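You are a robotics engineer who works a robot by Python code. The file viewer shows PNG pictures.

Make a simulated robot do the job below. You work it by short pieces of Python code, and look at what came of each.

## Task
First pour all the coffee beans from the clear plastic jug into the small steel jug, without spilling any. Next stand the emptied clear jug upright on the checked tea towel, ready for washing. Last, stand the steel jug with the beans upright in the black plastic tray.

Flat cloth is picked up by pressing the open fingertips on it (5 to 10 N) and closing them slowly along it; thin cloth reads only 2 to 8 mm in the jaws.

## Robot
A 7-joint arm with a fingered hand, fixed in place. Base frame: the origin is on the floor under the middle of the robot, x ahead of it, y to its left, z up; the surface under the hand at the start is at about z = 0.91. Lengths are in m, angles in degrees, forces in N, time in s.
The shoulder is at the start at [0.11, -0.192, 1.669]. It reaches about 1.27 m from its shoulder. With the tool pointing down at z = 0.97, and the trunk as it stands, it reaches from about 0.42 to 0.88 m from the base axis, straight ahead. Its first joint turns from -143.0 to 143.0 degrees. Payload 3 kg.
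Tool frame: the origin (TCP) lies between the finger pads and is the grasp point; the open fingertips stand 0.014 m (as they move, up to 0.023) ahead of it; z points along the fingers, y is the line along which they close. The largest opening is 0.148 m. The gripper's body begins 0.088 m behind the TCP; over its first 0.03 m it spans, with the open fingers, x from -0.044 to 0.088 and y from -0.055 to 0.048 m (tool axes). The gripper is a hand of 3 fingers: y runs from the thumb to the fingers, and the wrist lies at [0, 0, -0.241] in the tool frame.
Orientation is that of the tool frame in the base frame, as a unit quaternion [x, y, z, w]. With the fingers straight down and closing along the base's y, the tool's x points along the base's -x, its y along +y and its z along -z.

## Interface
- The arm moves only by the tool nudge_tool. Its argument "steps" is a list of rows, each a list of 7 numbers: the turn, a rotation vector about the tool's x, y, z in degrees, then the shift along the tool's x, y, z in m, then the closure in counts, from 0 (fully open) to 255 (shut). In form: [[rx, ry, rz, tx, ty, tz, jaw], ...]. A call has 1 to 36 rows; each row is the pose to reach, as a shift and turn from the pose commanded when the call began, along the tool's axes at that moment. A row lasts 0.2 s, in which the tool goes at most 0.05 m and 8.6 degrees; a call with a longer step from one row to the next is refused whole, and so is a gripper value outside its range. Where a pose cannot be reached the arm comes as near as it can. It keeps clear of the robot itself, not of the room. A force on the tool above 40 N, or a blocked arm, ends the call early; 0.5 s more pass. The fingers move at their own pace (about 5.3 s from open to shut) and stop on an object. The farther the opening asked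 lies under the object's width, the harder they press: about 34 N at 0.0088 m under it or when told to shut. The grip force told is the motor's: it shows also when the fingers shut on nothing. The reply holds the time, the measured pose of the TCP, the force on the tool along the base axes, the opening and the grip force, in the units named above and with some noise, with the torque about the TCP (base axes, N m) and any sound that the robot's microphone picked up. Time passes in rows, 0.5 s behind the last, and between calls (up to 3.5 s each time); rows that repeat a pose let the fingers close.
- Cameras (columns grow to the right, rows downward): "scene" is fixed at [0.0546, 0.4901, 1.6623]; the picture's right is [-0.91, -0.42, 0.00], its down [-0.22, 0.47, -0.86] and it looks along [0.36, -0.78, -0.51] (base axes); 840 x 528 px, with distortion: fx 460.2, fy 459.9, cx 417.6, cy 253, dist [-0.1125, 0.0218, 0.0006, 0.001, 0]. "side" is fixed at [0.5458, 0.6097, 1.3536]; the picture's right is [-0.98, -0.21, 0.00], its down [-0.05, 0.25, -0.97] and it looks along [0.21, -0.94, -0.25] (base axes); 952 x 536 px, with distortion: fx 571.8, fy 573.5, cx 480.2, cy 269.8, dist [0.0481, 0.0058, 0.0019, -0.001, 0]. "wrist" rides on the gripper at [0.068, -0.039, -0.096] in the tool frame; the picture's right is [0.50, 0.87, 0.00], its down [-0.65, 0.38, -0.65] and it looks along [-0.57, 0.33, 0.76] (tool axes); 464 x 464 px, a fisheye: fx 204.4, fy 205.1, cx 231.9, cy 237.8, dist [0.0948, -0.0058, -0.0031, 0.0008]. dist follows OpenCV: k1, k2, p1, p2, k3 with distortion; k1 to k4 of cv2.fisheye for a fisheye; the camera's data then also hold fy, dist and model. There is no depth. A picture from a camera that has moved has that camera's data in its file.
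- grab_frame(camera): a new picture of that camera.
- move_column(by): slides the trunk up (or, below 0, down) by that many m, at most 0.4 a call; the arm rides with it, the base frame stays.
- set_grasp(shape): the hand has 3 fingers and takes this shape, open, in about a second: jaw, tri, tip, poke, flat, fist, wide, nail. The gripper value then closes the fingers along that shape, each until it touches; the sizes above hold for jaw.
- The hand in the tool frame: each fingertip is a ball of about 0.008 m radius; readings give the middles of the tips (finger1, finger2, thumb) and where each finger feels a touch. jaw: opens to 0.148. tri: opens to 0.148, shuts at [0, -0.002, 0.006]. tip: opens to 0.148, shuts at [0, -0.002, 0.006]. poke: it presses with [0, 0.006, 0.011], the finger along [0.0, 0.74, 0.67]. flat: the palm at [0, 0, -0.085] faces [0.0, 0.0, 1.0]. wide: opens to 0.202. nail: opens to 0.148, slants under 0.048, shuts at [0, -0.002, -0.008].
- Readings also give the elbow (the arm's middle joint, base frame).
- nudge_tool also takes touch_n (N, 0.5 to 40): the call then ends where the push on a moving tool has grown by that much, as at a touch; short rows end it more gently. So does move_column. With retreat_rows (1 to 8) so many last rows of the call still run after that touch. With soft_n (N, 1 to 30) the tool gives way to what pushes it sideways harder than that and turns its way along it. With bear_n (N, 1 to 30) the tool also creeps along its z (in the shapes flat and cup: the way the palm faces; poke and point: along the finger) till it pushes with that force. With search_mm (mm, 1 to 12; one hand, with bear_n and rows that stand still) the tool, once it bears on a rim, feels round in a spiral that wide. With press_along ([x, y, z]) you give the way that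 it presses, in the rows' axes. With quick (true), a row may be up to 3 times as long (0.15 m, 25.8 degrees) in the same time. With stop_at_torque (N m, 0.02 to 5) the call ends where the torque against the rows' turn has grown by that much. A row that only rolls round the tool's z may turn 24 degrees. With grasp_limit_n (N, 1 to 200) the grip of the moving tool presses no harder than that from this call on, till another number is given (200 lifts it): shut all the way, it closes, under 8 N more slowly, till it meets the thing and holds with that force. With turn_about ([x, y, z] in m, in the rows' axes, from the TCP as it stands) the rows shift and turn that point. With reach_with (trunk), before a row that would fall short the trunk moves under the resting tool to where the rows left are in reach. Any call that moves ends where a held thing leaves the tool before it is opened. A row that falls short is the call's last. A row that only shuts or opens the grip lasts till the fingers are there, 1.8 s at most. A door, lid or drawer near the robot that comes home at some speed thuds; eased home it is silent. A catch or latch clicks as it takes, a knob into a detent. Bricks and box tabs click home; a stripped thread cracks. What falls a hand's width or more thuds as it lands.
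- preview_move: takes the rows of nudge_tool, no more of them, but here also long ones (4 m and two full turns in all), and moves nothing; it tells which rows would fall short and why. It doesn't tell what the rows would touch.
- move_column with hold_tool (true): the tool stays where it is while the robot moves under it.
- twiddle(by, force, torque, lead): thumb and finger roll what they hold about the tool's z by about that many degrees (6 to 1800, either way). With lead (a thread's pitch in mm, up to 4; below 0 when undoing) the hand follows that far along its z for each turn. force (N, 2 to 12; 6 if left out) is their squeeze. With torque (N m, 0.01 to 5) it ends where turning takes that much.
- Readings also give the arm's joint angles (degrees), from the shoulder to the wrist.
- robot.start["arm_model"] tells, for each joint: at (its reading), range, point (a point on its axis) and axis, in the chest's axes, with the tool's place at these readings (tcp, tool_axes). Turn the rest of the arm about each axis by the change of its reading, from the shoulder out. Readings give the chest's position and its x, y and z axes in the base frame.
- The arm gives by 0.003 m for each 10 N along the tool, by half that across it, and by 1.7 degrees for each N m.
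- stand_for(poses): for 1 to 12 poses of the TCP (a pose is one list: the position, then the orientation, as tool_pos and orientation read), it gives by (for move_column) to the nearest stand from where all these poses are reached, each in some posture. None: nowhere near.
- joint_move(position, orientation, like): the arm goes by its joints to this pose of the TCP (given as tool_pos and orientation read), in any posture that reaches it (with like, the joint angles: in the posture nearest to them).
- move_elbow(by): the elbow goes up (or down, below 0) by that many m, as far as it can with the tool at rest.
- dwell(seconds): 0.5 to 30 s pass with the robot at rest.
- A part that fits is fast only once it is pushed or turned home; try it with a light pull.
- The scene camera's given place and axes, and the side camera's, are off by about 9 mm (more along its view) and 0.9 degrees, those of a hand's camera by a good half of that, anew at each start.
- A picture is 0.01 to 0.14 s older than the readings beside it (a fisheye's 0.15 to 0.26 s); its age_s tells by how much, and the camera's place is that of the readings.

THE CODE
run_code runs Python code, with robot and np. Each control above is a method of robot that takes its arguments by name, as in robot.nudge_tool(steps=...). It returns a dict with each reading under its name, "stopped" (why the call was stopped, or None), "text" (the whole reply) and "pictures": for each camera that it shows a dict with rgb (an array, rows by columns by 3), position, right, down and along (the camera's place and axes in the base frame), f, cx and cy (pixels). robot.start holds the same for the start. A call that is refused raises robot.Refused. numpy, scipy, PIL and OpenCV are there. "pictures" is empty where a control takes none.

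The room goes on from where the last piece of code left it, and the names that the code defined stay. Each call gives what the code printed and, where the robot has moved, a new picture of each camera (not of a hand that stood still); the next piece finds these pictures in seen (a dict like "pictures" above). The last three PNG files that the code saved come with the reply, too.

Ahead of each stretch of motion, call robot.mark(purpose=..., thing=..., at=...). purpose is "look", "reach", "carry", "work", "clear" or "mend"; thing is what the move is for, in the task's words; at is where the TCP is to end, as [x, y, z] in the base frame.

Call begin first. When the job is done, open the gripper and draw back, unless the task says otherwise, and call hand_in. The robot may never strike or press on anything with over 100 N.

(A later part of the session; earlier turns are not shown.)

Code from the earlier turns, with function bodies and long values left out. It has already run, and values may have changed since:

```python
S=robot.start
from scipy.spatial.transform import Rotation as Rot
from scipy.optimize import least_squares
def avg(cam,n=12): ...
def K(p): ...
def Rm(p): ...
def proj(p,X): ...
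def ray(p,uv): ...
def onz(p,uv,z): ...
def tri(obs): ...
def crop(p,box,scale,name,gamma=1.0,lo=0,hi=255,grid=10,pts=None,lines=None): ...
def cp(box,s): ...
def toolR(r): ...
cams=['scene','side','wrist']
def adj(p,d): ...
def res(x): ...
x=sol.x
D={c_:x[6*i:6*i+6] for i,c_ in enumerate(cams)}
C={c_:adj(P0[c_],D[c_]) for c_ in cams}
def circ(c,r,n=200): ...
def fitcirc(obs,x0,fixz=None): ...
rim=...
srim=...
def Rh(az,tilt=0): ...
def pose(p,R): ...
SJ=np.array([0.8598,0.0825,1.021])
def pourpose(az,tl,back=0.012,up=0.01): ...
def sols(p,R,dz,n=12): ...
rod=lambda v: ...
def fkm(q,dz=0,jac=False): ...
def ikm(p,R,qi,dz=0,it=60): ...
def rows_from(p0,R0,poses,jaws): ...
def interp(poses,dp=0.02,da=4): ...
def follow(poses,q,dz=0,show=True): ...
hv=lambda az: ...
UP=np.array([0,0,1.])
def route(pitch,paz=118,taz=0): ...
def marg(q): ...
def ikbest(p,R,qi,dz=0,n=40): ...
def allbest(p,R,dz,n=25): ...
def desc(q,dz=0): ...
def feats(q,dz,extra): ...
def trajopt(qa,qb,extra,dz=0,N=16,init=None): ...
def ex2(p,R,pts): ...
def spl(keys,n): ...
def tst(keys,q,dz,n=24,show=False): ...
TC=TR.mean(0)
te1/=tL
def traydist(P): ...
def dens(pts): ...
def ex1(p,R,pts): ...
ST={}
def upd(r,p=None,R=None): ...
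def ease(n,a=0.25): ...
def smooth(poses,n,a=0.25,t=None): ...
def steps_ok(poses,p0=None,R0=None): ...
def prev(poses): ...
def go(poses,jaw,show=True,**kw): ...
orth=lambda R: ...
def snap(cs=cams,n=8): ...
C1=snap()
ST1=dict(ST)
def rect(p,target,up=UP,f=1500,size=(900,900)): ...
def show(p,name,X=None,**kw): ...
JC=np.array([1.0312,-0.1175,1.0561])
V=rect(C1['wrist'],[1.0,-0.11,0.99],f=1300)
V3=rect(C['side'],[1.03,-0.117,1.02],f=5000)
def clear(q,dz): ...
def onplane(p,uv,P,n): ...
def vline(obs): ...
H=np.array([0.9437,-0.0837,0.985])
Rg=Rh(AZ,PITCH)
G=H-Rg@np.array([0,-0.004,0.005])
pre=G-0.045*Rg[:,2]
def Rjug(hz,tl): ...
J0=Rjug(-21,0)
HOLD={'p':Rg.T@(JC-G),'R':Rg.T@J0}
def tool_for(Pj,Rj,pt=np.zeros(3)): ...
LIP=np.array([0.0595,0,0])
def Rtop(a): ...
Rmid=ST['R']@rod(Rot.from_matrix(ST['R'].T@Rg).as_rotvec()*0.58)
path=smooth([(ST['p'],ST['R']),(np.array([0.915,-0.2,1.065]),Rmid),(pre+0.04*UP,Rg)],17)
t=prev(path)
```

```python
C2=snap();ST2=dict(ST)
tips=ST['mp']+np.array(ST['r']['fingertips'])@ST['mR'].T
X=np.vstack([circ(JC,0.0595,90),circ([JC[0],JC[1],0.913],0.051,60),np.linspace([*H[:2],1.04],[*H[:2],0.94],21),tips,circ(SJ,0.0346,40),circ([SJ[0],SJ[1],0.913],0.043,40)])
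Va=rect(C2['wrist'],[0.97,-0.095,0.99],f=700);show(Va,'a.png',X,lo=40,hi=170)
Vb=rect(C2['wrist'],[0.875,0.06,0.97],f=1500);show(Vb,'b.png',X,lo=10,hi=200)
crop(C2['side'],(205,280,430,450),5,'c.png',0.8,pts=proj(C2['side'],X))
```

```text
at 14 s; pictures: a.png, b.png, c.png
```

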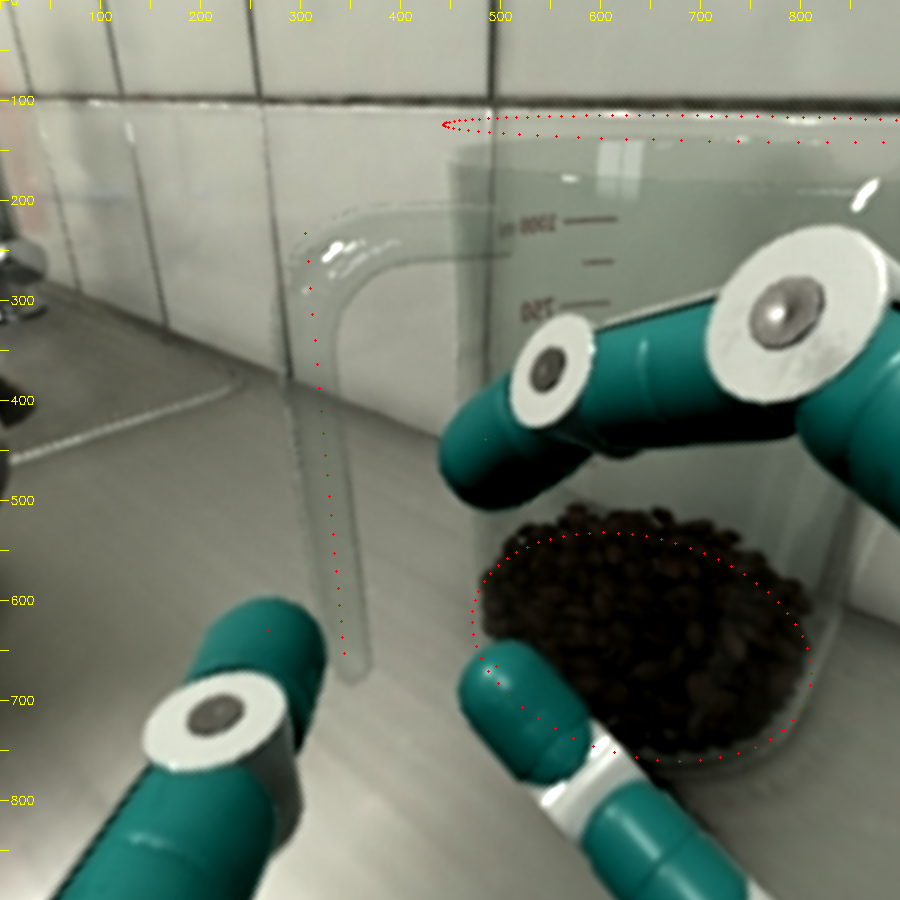

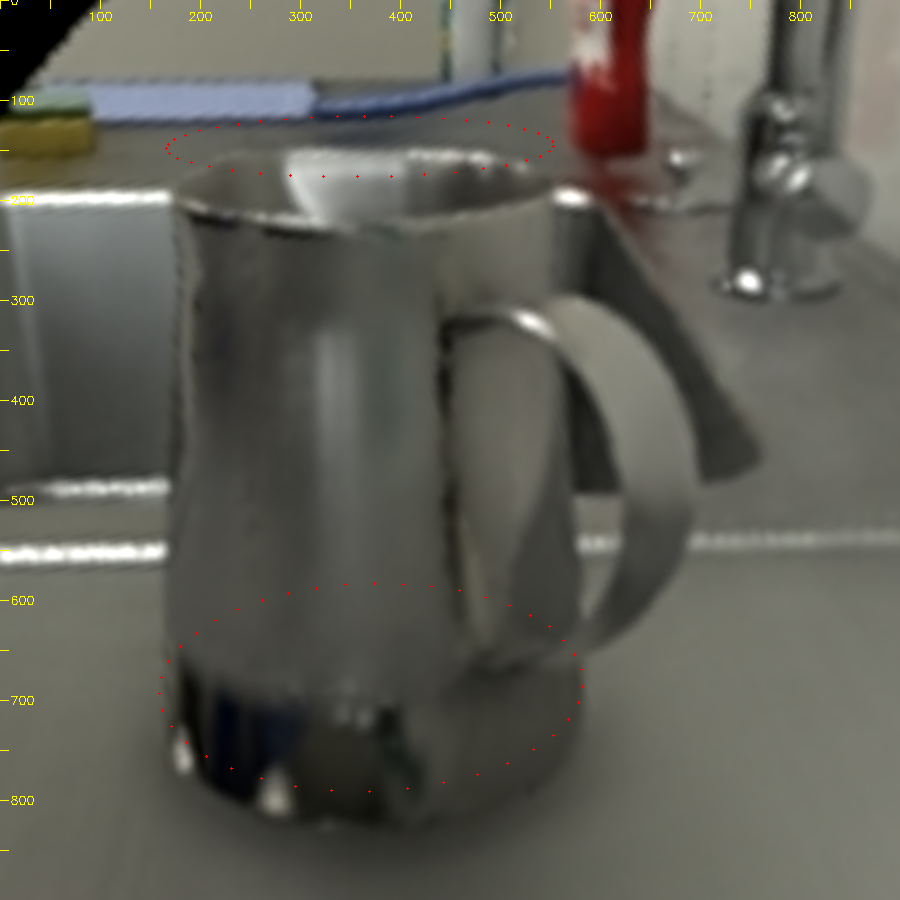

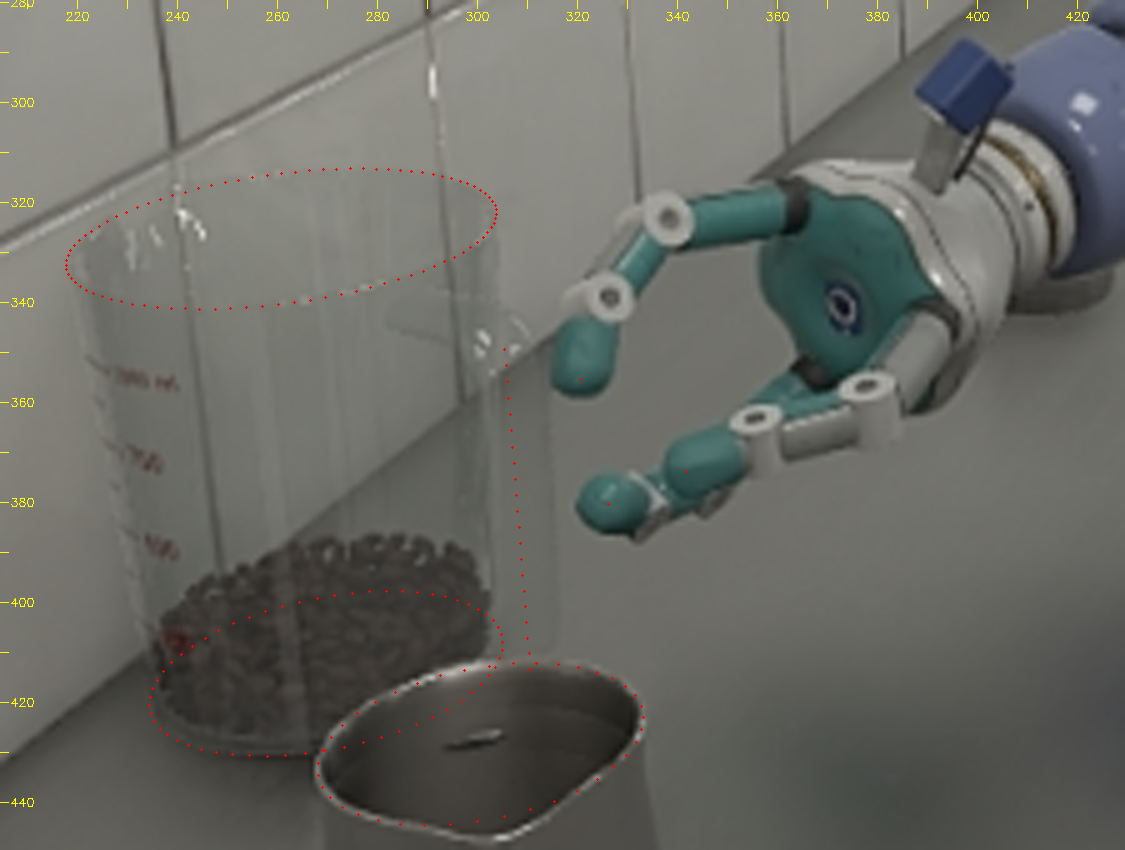

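```python
from scipy.ndimage import map_coordinates, gaussian_filter1d
def unadj(p,d):
    q=dict(p);R=Rot.from_rotvec(d[3:]).as_matrix().T@Rm(p);q['right'],q['down'],q['along']=R;q['position']=p['position']-d[:3]@R;return q
ST0={'mp':np.array(S['tool_pos']),'mR':toolR(S),'r':S}
SH=[dict(raw={c_:unadj(Cc[c_],D[c_]) for c_ in cams},cal=Cc,st=s_) for Cc,s_ in [(C,ST0),(C1,ST1),(C2,ST2)]]
for sh in SH:
    w=sh['raw']['wrist'];print((w['position']-sh['st']['mp'])@sh['st']['mR'],(Rm(w)@sh['st']['mR'])[2])
def samp(img,uv): return map_coordinates(img,[uv[...,1],uv[...,0]],order=1,mode='nearest')
def tipedge(p,st,i):
    ft=np.array(st['r']['fingertips'][i]);X=st['mp']+st['mR']@ft
    r=np.hypot(*ft[:2]);er=np.r_[ft[:2]/r,0];sl=np.radians(np.interp(r,[0.016,0.026,0.057,0.082],[-38,-33,-12,10]))
    dd=st['mR']@(np.sin(sl)*er+np.cos(sl)*np.array([0,0,1.]))
    v=X-p['position'];v/=np.linalg.norm(v);e1=dd-(dd@v)*v;e1/=np.linalg.norm(e1);e2=np.cross(v,e1)
    im=p['rgb'];teal=(im[...,1]+im[...,2])/2-im[...,0];red=im[...,0];out=[]
    for a_ in np.radians(np.linspace(-70,70,9)):
        rr=np.linspace(0.004,0.0135,60);uv=proj(p,X+rr[:,None]*(np.cos(a_)*e1+np.sin(a_)*e2))
        tv=samp(teal,uv);rv=samp(red,uv)
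        if tv[:5].mean()<10 or tv[-3:].mean()>8 or rv[-3:].mean()-rv[:5].mean()<25:continue
        g=gaussian_filter1d(rv,4,order=1);out.append(uv[g.argmax()])
    return np.array(out)
wall=x[18:25].copy()
def tilepts(p,cols,rows):
    out={};g=p['rgb'].mean(2);s=np.linspace(-0.03,0.03,121);teal=(p['rgb'][...,1]+p['rgb'][...,2])/2-p['rgb'][...,0]
    for i in cols:
        for j in rows:
            X=np.array([wall[0]+wall[5]*i*wall[3],wall[1]+i*wall[3],wall[2]+j*wall[4]])
            Y,Z=np.meshgrid(s,s);uv=proj(p,X+np.c_[0*Y.ravel(),Y.ravel(),Z.ravel()]).reshape(121,121,2)
            if uv.min()<1 or uv[...,0].max()>g.shape[1]-2 or uv[...,1].max()>g.shape[0]-2:continue
            pa=samp(g,uv)
            if pa.min()<40 or samp(teal,uv).max()>12:continue
            res_=[]
            for ax in [0,1]:
                pr=np.median(pa,ax);pr=pr-np.median(pr);w=np.abs(pr)**2*(np.abs(s)<0.016);res_.append(((w*s).sum()/w.sum(),np.abs(pr).max()))
            if min(res_[0][1],res_[1][1])<8:continue
            out[(i,j)]=(proj(p,X+[0,res_[0][0],res_[1][0]])[0],np.round([res_[0][0]*1e3,res_[1][0]*1e3],1))
    return out
for sh in SH:
    sh['tips']={(c_,i):tipedge(sh['cal'][c_],sh['st'],i) for c_ in cams for i in range(3)}
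    print({k:len(v) for k,v in sh['tips'].items()})
    sh['tiles']=tilepts(sh['cal']['wrist'],range(1,9),[1,2]);print({k:v[1] for k,v in sh['tiles'].items()})
SH[0]['tips'][('scene',2)]=np.zeros((0,2))
for n,sh in zip('ab',SH[1:]):
    crop(sh['cal']['wrist'],(0,0,464,464),2,n+'.png',pts=np.vstack([sh['tips'][('wrist',i)].reshape(-1,2) for i in range(3)]+[v[0] for v in sh['tiles'].values()]),grid=0)
```

```text
[ 0.0693 -0.0395 -0.0954] [-0.5656  0.3258  0.7575]
[ 0.0679 -0.0401 -0.096 ] [-0.5673  0.3264  0.7561]
[ 0.067  -0.0408 -0.0968] [-0.5671  0.329   0.755 ]
{('scene', 0): 9, ('scene', 1): 9, ('scene', 2): 3, ('side', 0): 9, ('side', 1): 9, ('side', 2): 9, ('wrist', 0): 3, ('wrist', 1): 9, ('wrist', 2): 9}
{(1, 2): array([12.3,  8.8]), (2, 1): array([-0.4,  2.7]), (3, 1): array([-0.4,  3.3]), (3, 2): array([-0.8,  1.7]), (4, 1): array([-1. ,  3.3]), (5, 1): array([-6. ,  8.2]), (5, 2): array([-1.7,  2.3]), (6, 2): array([-2.2,  2.4])}
{('scene', 0): 9, ('scene', 1): 9, ('scene', 2): 9, ('side', 0): 9, ('side', 1): 9, ('side', 2): 9, ('wrist', 0): 9, ('wrist', 1): 9, ('wrist', 2): 9}
{(1, 2): array([-4.2, -1.3]), (2, 2): array([-3.9, -0.9]), (3, 2): array([-3.4, -0.4]), (4, 1): array([-2.5,  0.5]), (5, 1): array([-3. ,  1.1]), (5, 2): array([-3.1, -0.4])}
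{('scene', 0): 7, ('scene', 1): 6, ('scene', 2): 3, ('side', 0): 9, ('side', 1): 9, ('side', 2): 6, ('wrist', 0): 9, ('wrist', 1): 4, ('wrist', 2): 9}
{(6, 1): array([-1.7, -6.4]), (7, 1): array([-3.2, -6.5]), (8, 1): array([-4.3, -6.6])}
at 14 s; pictures: a.png, b.png
```

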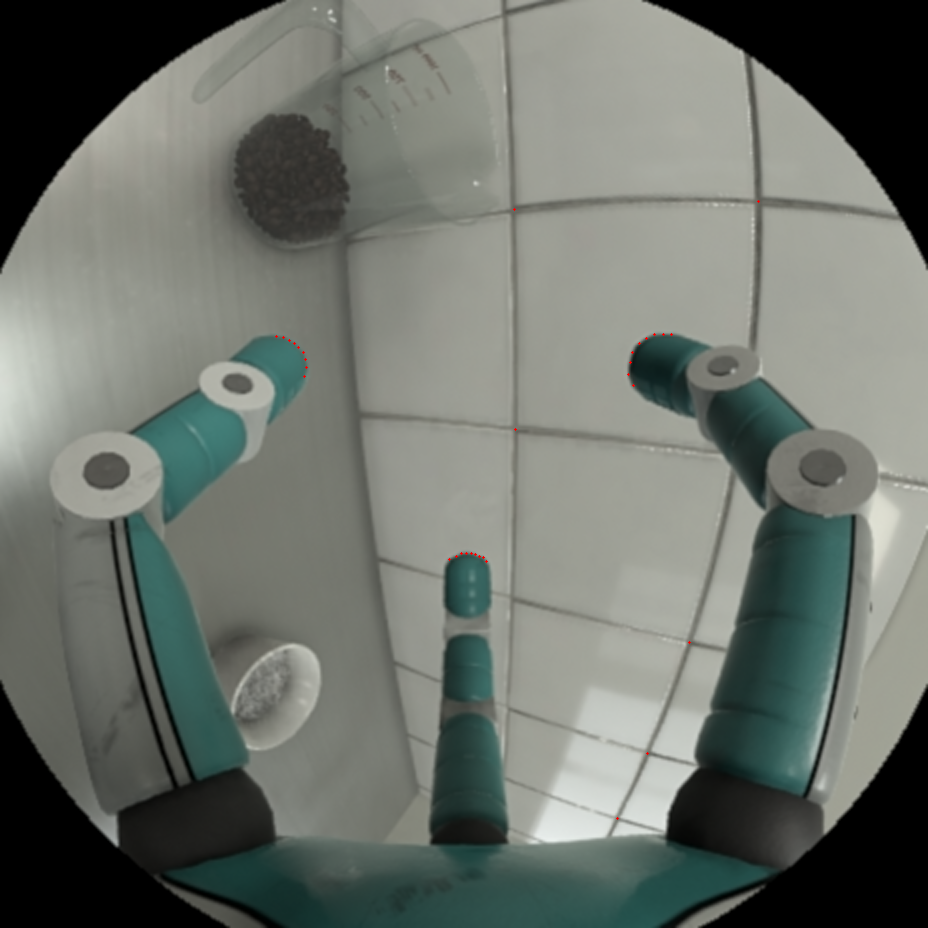

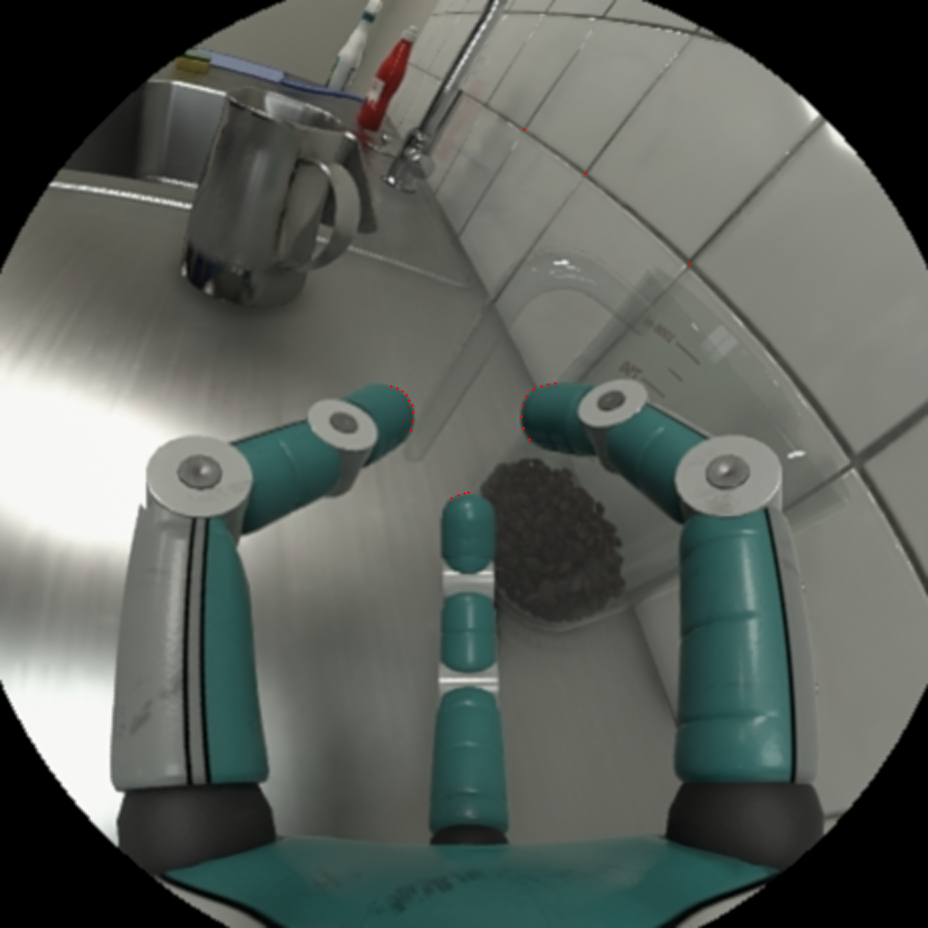

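```python
camT=np.mean([(sh['raw']['wrist']['position']-sh['st']['mp'])@sh['st']['mR'] for sh in SH],0);camT=(camT+np.array([0.068,-0.0393,-0.096]))/2
camR=orth(np.mean([Rm(sh['raw']['wrist'])@sh['st']['mR'] for sh in SH],0))
def toolfromcam(w):
    R=orth(Rm(w).T@camR);return w['position']-R@camT,R
for k in [(1,2),(5,1)]:SH[0]['tiles'].pop(k,None)
for c_ in ['side','scene']:
    tp=tilepts(C[c_],range(1,8),[1,2]);print(c_,{k:v[1] for k,v in tp.items()})
    SH[0]['tiles_'+c_]={k:v for k,v in tp.items() if np.abs(v[1]).max()<5}
def back(V,p,uv): return proj(p,V['position']+ray(V,uv))[0]
a=cp((255,400),8);b=cp((135,295),11);a2=cp((205,295),8);b2=cp((140,245),12)
CIRC={'srim':[(0,'side',[a(*q) for q in [(107,272),(130,222),(200,165),(320,115),(440,98),(540,108),(600,145),(628,200),(608,243),(130,322),(170,343)]]),
(0,'scene',[b(*q) for q in [(122,600),(140,548),(212,482),(300,440),(390,436),(460,452),(494,500),(478,552),(432,597),(380,631)]]),
(2,'wrist',[back(Vb,C2['wrist'],q) for q in [(172,195),(200,211),(240,219),(300,223),(420,224),(490,216),(553,190),(485,159),(430,154)]])],
'crim':[(0,'side',[a2(*q) for q in [(111,305),(150,352),(250,374),(350,372),(487,360),(610,332),(720,295),(795,230),(760,178),(650,152),(540,150),(410,162),(140,258)]]),
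(0,'scene',[b2(*q) for q in [(168,340),(220,408),(300,428),(400,420),(484,401),(590,360),(690,298),(751,215),(700,152),(570,122),(460,131),(240,232)]]),
(1,'wrist',[back(V,C1['wrist'],q) for q in [(280,140),(310,82),(400,38),(485,24),(600,17),(690,28),(379,248),(410,260),(535,286),(664,292),(780,266),(885,165)]]),
(2,'wrist',[back(Va,C2['wrist'],q) for q in [(446,155),(570,178),(700,184),(820,191),(520,139),(620,138)]])]}
def circres(p,uvs,cx):
    q=proj(p,circ(cx[:3],cx[3],360));r=[]
    for uv in uvs:
        i=np.linalg.norm(q-uv,axis=1).argmin();t=q[(i+1)%360]-q[i-1];t/=np.linalg.norm(t);e=uv-q[i];r.append(e[0]*t[1]-e[1]*t[0])
    return np.array(r)
def res2(x,detail=False):
    Dd={c_:x[6*i:6*i+6] for i,c_ in enumerate(cams)};wl=x[18:24];rho=x[24];cc={'srim':x[25:29],'crim':x[29:33]};ps=x[33:].reshape(-1,6);r={}
    CC=[]
    for n,sh in enumerate(SH):
        w=adj(sh['raw']['wrist'],ps[n]);tp,tR=toolfromcam(w)
        Cn={c_:adj(w if c_=='wrist' else sh['raw'][c_],Dd[c_]) for c_ in cams};CC.append(Cn)
        for (c_,i),ds in sh['tiprays'].items():
            X=tp+tR@np.array(sh['st']['r']['fingertips'][i])-Cn[c_]['position']
            r[('tip',n,c_,i)]=(np.linalg.norm(np.cross(ds@Rm(Cn[c_]),X),axis=1)-rho)/(0.0008 if c_=='wrist' else 0.0012)
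        for c_,key in [('wrist','tiles'),('side','tiles_side'),('scene','tiles_scene')]:
            if sh.get(key):
                X=np.array([[wl[0]+wl[5]*i*wl[3],wl[1]+i*wl[3],wl[2]+j*wl[4]] for i,j in sh[key]])
                r[('tile',n,c_)]=((proj(Cn[c_],X)-np.array([v[0] for v in sh[key].values()]))/0.6).ravel()
        r[('ps',n)]=ps[n]/np.r_[[0.0008]*3,[np.radians(0.15)]*3]
    for k,obs in CIRC.items():
        for n,c_,uvs in obs:r[(k,n,c_)]=circres(CC[n][c_],uvs,cc[k])/0.6
    for i,c_ in enumerate(cams):
        s=1 if c_!='wrist' else .6;r[('prior',c_)]=Dd[c_]/(s*np.r_[.005,.005,.009,[np.radians(.7)]*3])
    return r if detail else np.concatenate(list(r.values()))
for sh in SH: sh['tiprays']={k:np.array([ray(sh['cal'][k[0]],uv)@Rm(sh['cal'][k[0]]).T for uv in v]) for k,v in sh['tips'].items() if len(v)>=3}
x20=np.r_[np.concatenate([D[c_] for c_ in cams]),wall[:6],0.0085,srim[0],rim[0],np.zeros(18)]
s2=least_squares(res2,x20,x_scale=0.01,loss='soft_l1',max_nfev=30);x2=s2.x
for i,c_ in enumerate(cams): print(c_,x2[6*i:6*i+3],np.degrees(x2[6*i+3:6*i+6]))
print(x2[18:25],x2[25:29],x2[29:33]);print(x2[33:].reshape(-1,6))
for k,v in res2(x2,True).items():print(k,round(float(np.sqrt((v**2).mean())),2),end='; ')
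```

```text
side {(1, 2): array([ 1.8, -0.1]), (2, 1): array([1.7, 1. ]), (2, 2): array([ 1.4, -0. ]), (3, 1): array([1.7, 1.3]), (3, 2): array([1.6, 1. ]), (4, 1): array([1.5, 0.6]), (4, 2): array([1.6, 0.4]), (5, 1): array([0.8, 1.2]), (5, 2): array([1.3, 0.4]), (6, 1): array([1. , 0.8]), (6, 2): array([1. , 0.4]), (7, 1): array([1.1, 1. ])}
scene {(1, 1): array([2.1, 0.7]), (1, 2): array([1.7, 0.7]), (2, 1): array([1.7, 1. ]), (2, 2): array([1.1, 1. ]), (3, 1): array([1.2, 1.4]), (3, 2): array([1.2, 0.8]), (4, 1): array([1.1, 1.1]), (4, 2): array([0.6, 1.2]), (5, 1): array([1.7, 2.4]), (5, 2): array([1. , 1.3]), (6, 1): array([1.3, 1.3]), (6, 2): array([1. , 1.6]), (7, 1): array([1.7, 1.5]), (7, 2): array([1.2, 1.5])}
scene [-0.0108 -0.0001  0.0164] [-0.2778  0.4623 -0.3248]
side [ 0.0036 -0.0002  0.0061] [ 0.0127 -0.2893 -0.1819]
wrist [ 0.0001 -0.0014  0.0119] [ 0.2307  0.1493 -0.1603]
[ 1.0929 -0.9124  0.9138  0.1512  0.1507 -0.0031  0.0083] [0.8606 0.0778 1.019  0.0344] [ 1.0288 -0.1186  1.0547  0.0587]
[[ 0.0001  0.0001  0.0038  0.0007 -0.001  -0.0001]
 [-0.0017  0.0005 -0.0001  0.0015  0.0024  0.0038]
 [ 0.0007 -0.0013 -0.0017 -0.0004 -0.0029 -0.0001]]
('tip', 0, 'scene', 0) 0.18; ('tip', 0, 'scene', 1) 0.19; ('tip', 0, 'side', 0) 0.38; ('tip', 0, 'side', 1) 0.28; ('tip', 0, 'side', 2) 0.4; ('tip', 0, 'wrist', 0) 1.02; ('tip', 0, 'wrist', 1) 0.51; ('tip', 0, 'wrist', 2) 0.25; ('tile', 0, 'wrist') 0.19; ('tile', 0, 'side') 0.24; ('tile', 0, 'scene') 0.24; ('ps', 0) 1.94; ('tip', 1, 'scene', 0) 0.5; ('tip', 1, 'scene', 1) 0.21; ('tip', 1, 'scene', 2) 0.42; ('tip', 1, 'side', 0) 0.39; ('tip', 1, 'side', 1) 0.26; ('tip', 1, 'side', 2) 0.25; ('tip', 1, 'wrist', 0) 0.65; ('tip', 1, 'wrist', 1) 0.42; ('tip', 1, 'wrist', 2) 0.61; ('tile', 1, 'wrist') 0.22; ('ps', 1) 1.16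; ('tip', 2, 'scene', 0) 0.67; ('tip', 2, 'scene', 1) 0.97; ('tip', 2, 'scene', 2) 1.45; ('tip', 2, 'side', 0) 0.46; ('tip', 2, 'side', 1) 0.83; ('tip', 2, 'side', 2) 2.22; ('tip', 2, 'wrist', 0) 0.88; ('tip', 2, 'wrist', 1) 0.9; ('tip', 2, 'wrist', 2) 0.47; ('tile', 2, 'wrist') 0.54; ('ps', 2) 1.24; ('srim', 0, 'side') 0.52; ('srim', 0, 'scene') 0.37; ('srim', 2, 'wrist') 0.53; ('crim', 0, 'side') 0.58; ('crim', 0, 'scene') 0.57; ('crim', 1, 'wrist') 0.59; ('crim', 2, 'wrist') 1.27; ('prior', 'scene') 1.21; ('prior', 'side') 0.45; ('prior', 'wrist') 0.97;
at 14 s; pictures: none, as the robot has not moved
```

```python
Dold=dict(D);D={c_:x2[6*i:6*i+6] for i,c_ in enumerate(cams)}
SJ=x2[25:28].copy();RS=x2[28];JC2=x2[29:32].copy();RC=x2[32]
G2=G+np.array([0.0004,-0.0002,-0.004])
path=smooth([(ST['p'],ST['R']),(G2,Rg)],8,0.3)
t=prev(path);print(t)
if 'every row' in t: go(path,192)
C3=snap();ST3=dict(ST)
tips=ST['mp']+np.array(ST['r']['fingertips'])@ST['mR'].T
X=np.vstack([circ(JC2,RC,90),tips])
Va=rect(C3['wrist'],[0.97,-0.095,0.99],f=600);show(Va,'a.png',X,lo=20,hi=170)
crop(C3['side'],(230,310,380,430),7,'b.png',0.8,pts=proj(C3['side'],X))
crop(C3['scene'],(150,245,260,335),10,'c.png',0.8,pts=proj(C3['scene'],X))
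```

```text
every row is in reach
time_s: 15.9
tool_pos: [0.9469, -0.09, 0.9801]
orientation: [0.621, 0.429, 0.541, -0.371]
ft_force: [-0.5, 0.2, 0.9]
torque: [-0.03, 0.0, -0.02]
gripper_width: 0.036
grasp_force: 0.0
shape: jaw
fingertips: [[0.0217, 0.013, 0.0062], [-0.0221, 0.0125, 0.0056], [-0.0003, -0.0258, 0.0057]]
joint angles: [30.8, 21.7, -8.9, 0.6, 77.9, -26.2, -20.8]
elbow: [0.5976, -0.356, 1.1217]
joints allow a turn about the tool's z of: [210.0, -150.0]
trunk travel left (down, up): [-0.646, 0.244]
chest position: [0.0025, -0.0025, 1.4448]
chest axes: [[1.0, 0.0, -0.0022], [0.0, 1.0, 0.0018], [0.0022, -0.0018, 1.0]]
at 16 s; pictures: scene, wrist, side, a.png, b.png, c.png
```

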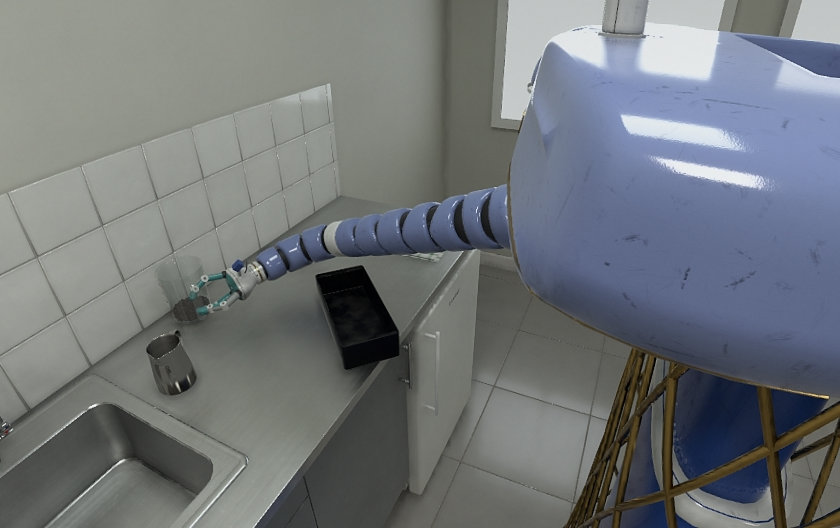

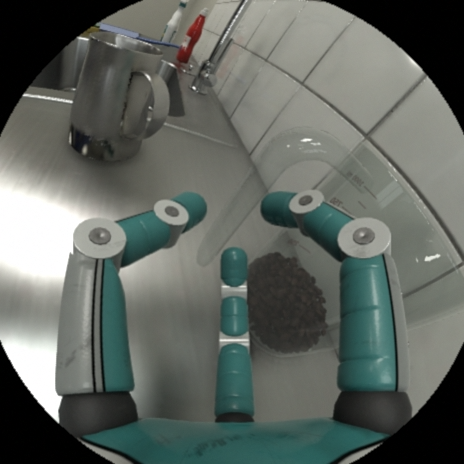

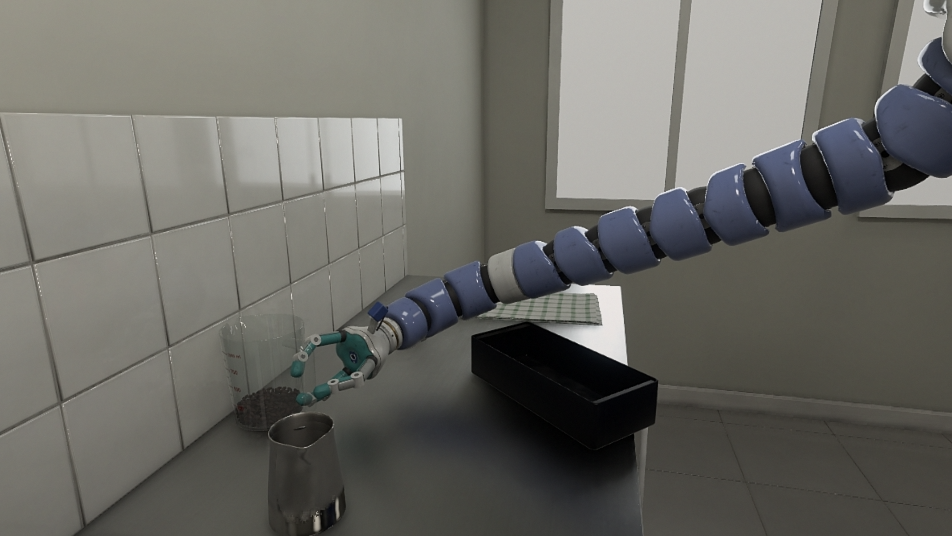

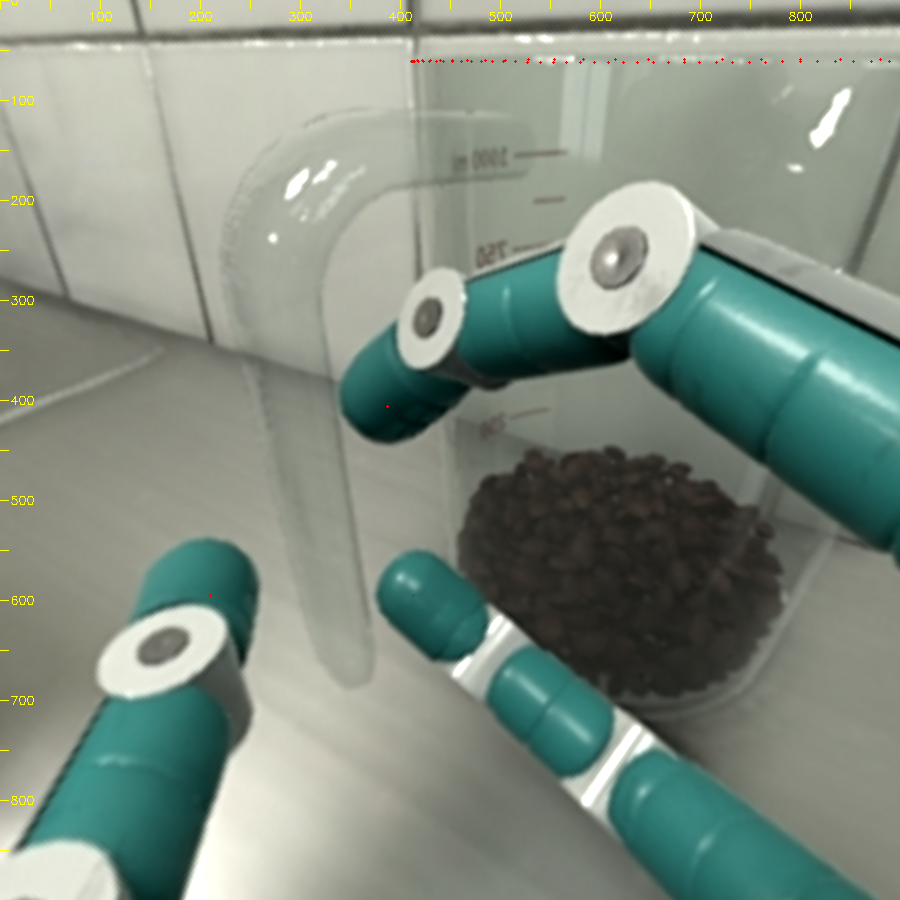

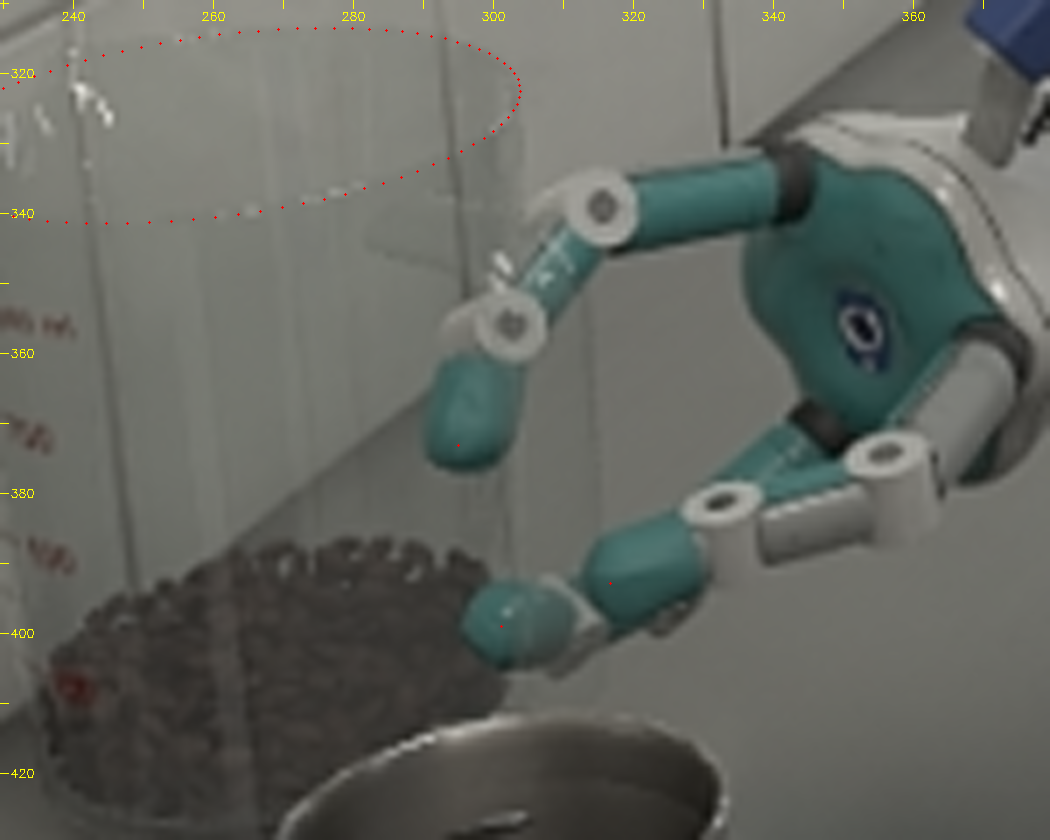

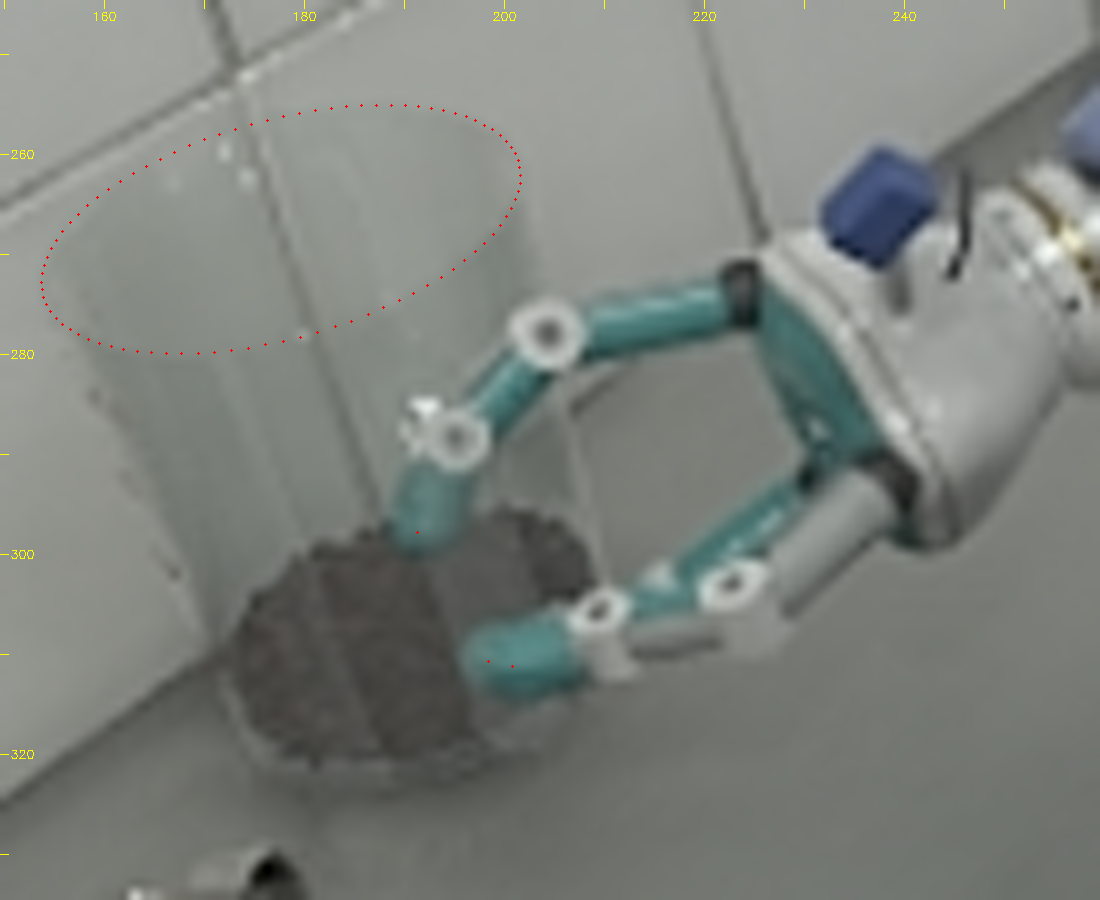

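```python
uside=back(V3,C['side'],(757.5,700));uscene=cp((135,295),11)(712,150)
Vo=rect(C2['wrist'],[0.97,-0.095,0.99],f=700);uw2=back(Vo,C2['wrist'],(329,500));W2=adj(SH[2]['raw']['wrist'],D['wrist'])
for obs in [[(C3['side'],uside),(C3['scene'],uscene),(Va,(315,500))],[(C3['side'],uside),(Va,(315,500))],[(C3['scene'],uscene),(Va,(315,500))],[(W2,uw2),(Va,(315,500))]]:
    h,e=vline(obs);tp,tR=toolfromcam(unadj(C3['wrist'],D['wrist']));print(h,e,(np.r_[h,tp[2]]-tp)@tR)
print(tp,(JC2-tp)@tR)
```

```text
[ 0.9418 -0.0855] [ 0.0002 -0.0002  0.0001] [ 0.0003 -0.0062  0.0017]
[ 0.9417 -0.0858] [0. 0.] [ 0.0002 -0.0062  0.0015]
[ 0.9421 -0.0854] [-0.  0.] [ 0.0003 -0.006   0.0019]
[ 0.9394 -0.0883] [-0. -0.] [-0.0002 -0.0075 -0.0017]
[ 0.947  -0.0894  0.9808] [ 0.0731  0.0871 -0.0081]
at 16 s; pictures: none, as the robot has not moved
```

```python
G3=ST['p']+ST['R']@np.array([0,-0.0018,-0.004])
path=smooth([(ST['p'],ST['R']),(G3,Rg)],2,0.3)+[(G3,Rg)]*6
r=go(path,[200,210,220,230,240,250,255,255])
C4=snap();ST4=dict(ST)
tips=ST['mp']+np.array(ST['r']['fingertips'])@ST['mR'].T
X=np.vstack([circ(JC2,RC,90),tips])
Va=rect(C4['wrist'],[0.97,-0.095,0.99],f=600);show(Va,'a.png',X,lo=20,hi=170)
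crop(C4['side'],(210,300,380,440),6,'b.png',0.8,pts=proj(C4['side'],X))
```

```text
time_s: 18.1
tool_pos: [0.9444, -0.0943, 0.9807]
orientation: [0.622, 0.428, 0.541, -0.37]
ft_force: [-2.4, 0.6, -0.6]
mean force: [-1.0, -0.03, 0.03]
torque: [-0.02, -0.02, -0.1]
gripper_width: 0.0201
grasp_force: 33.7
shape: jaw
fingertips: [[0.0062, 0.006, 0.0012], [-0.0043, 0.0059, 0.0005], [0.0004, -0.0129, 0.0028]]
touch: [-, -, [0.0005, -0.0095, 0.0036]]
joint angles: [32.8, 21.4, -9.9, 0.9, 76.6, -26.1, -20.0]
elbow: [0.5939, -0.3578, 1.1175]
joints allow a turn about the tool's z of: [210.0, -160.0]
trunk travel left (down, up): [-0.646, 0.244]
chest position: [0.0023, -0.0025, 1.4448]
chest axes: [[1.0, 0.0, -0.002], [0.0, 1.0, 0.0018], [0.002, -0.0018, 1.0]]
at 18 s; pictures: scene, wrist, side, a.png, b.png
```

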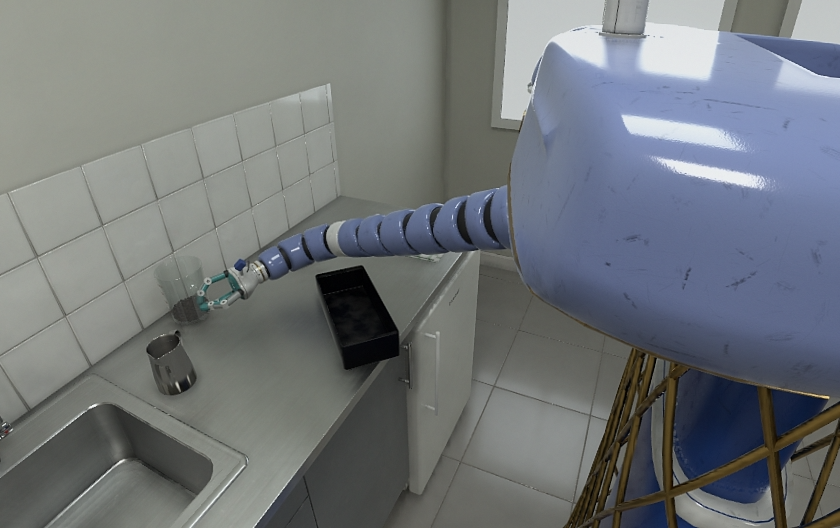

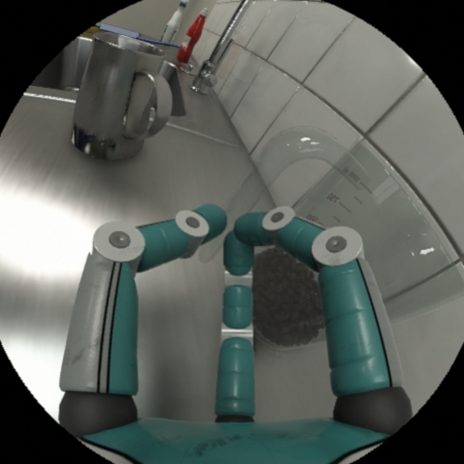

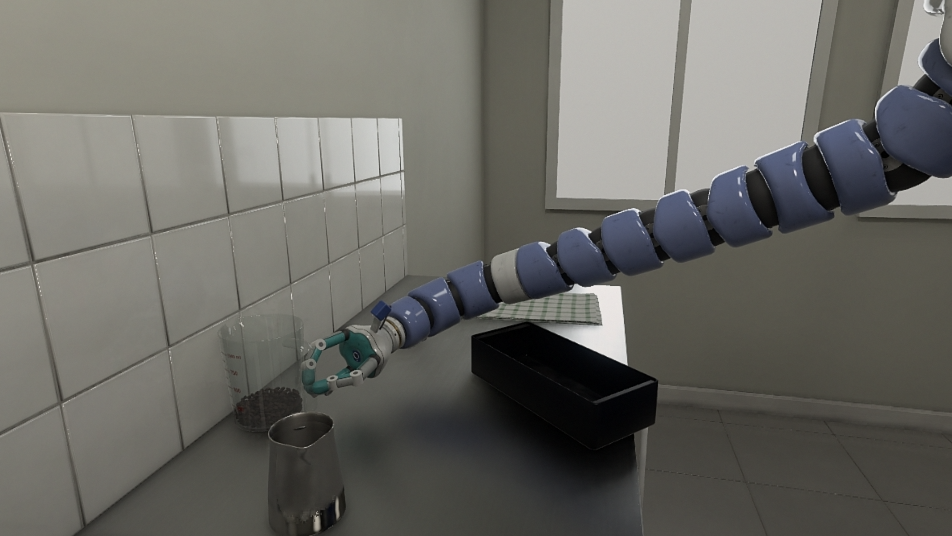

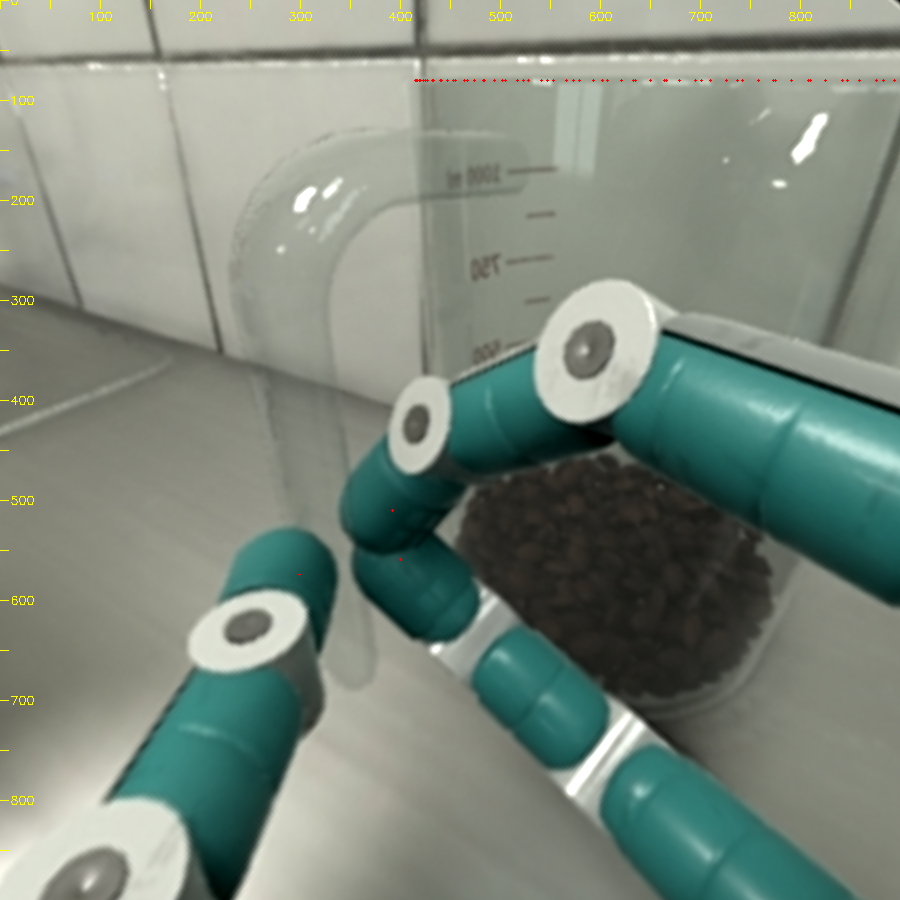

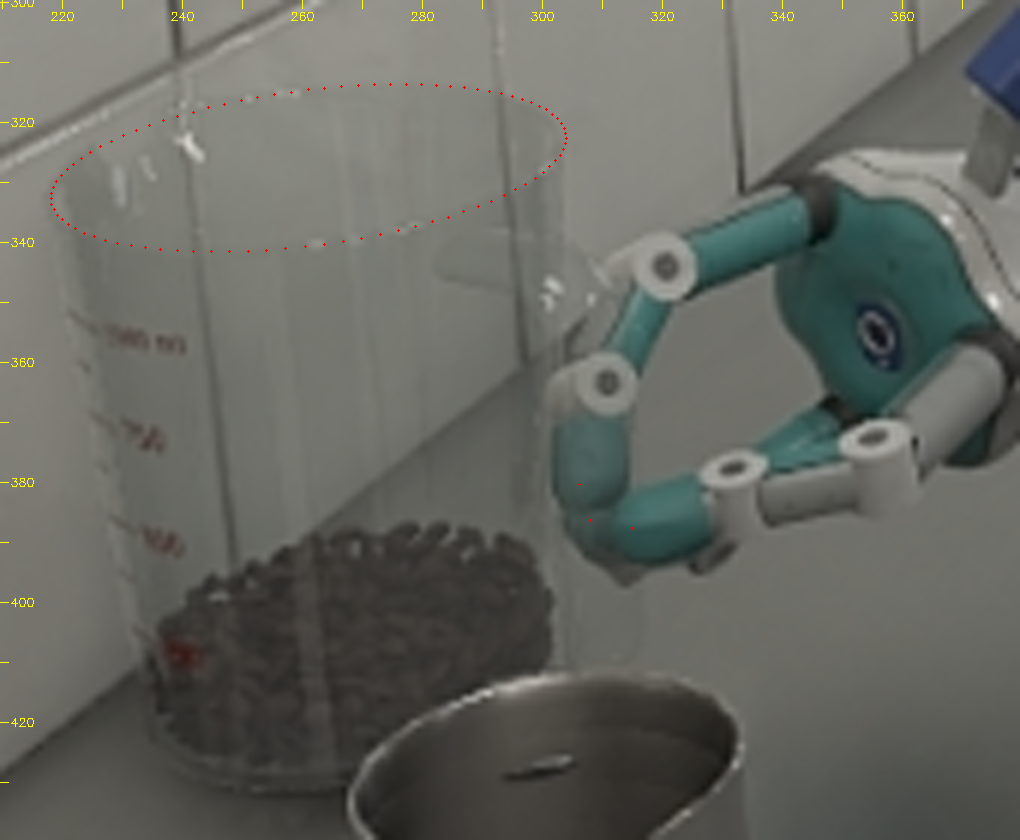

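```python
L1=ST['p']+np.array([-0.018,0,0.02])
robot.mark(purpose='carry',thing='clear plastic jug',at=[0.76,0.12,1.19])
path=smooth([(ST['p'],ST['R']),(ST['p']+[-0.007,0,0.011],Rg),(L1,Rg)],8,0.3)
r=go(path,255)
C5=snap();ST5=dict(ST)
off=ST['mp']-ST4['mp']
X=np.vstack([circ(JC2+off,RC,90),circ(JC2+off-[0,0,0.142],0.0505,90)])
Va=rect(C5['wrist'],np.array([0.97,-0.095,0.99])+off,f=600);show(Va,'a.png',X,lo=20,hi=170)
crop(C5['side'],(210,280,400,440),6,'b.png',0.8,pts=proj(C5['side'],X))
```

```text
time_s: 20.5
tool_pos: [0.9272, -0.0943, 1.0015]
orientation: [0.622, 0.428, 0.54, -0.372]
ft_force: [0.8, -1.4, -2.4]
torque: [-0.02, 0.09, -0.03]
gripper_width: 0.0196
grasp_force: 34.5
shape: jaw
fingertips: [[0.0051, 0.0061, 0.001], [-0.0049, 0.0066, 0.0009], [0.0001, -0.0126, 0.0029]]
touch: [-, -, [-0.0002, -0.0082, 0.0043]]
joint angles: [47.2, 20.6, -18.5, 1.2, 68.6, -25.1, -16.2]
elbow: [0.5702, -0.3744, 1.1264]
joints allow a turn about the tool's z of: [220.0, -170.0]
trunk travel left (down, up): [-0.646, 0.244]
chest position: [0.0026, -0.0027, 1.4448]
chest axes: [[1.0, -0.0001, -0.0022], [0.0001, 1.0, 0.0019], [0.0022, -0.0019, 1.0]]
at 21 s; pictures: scene, wrist, side, a.png, b.png
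```

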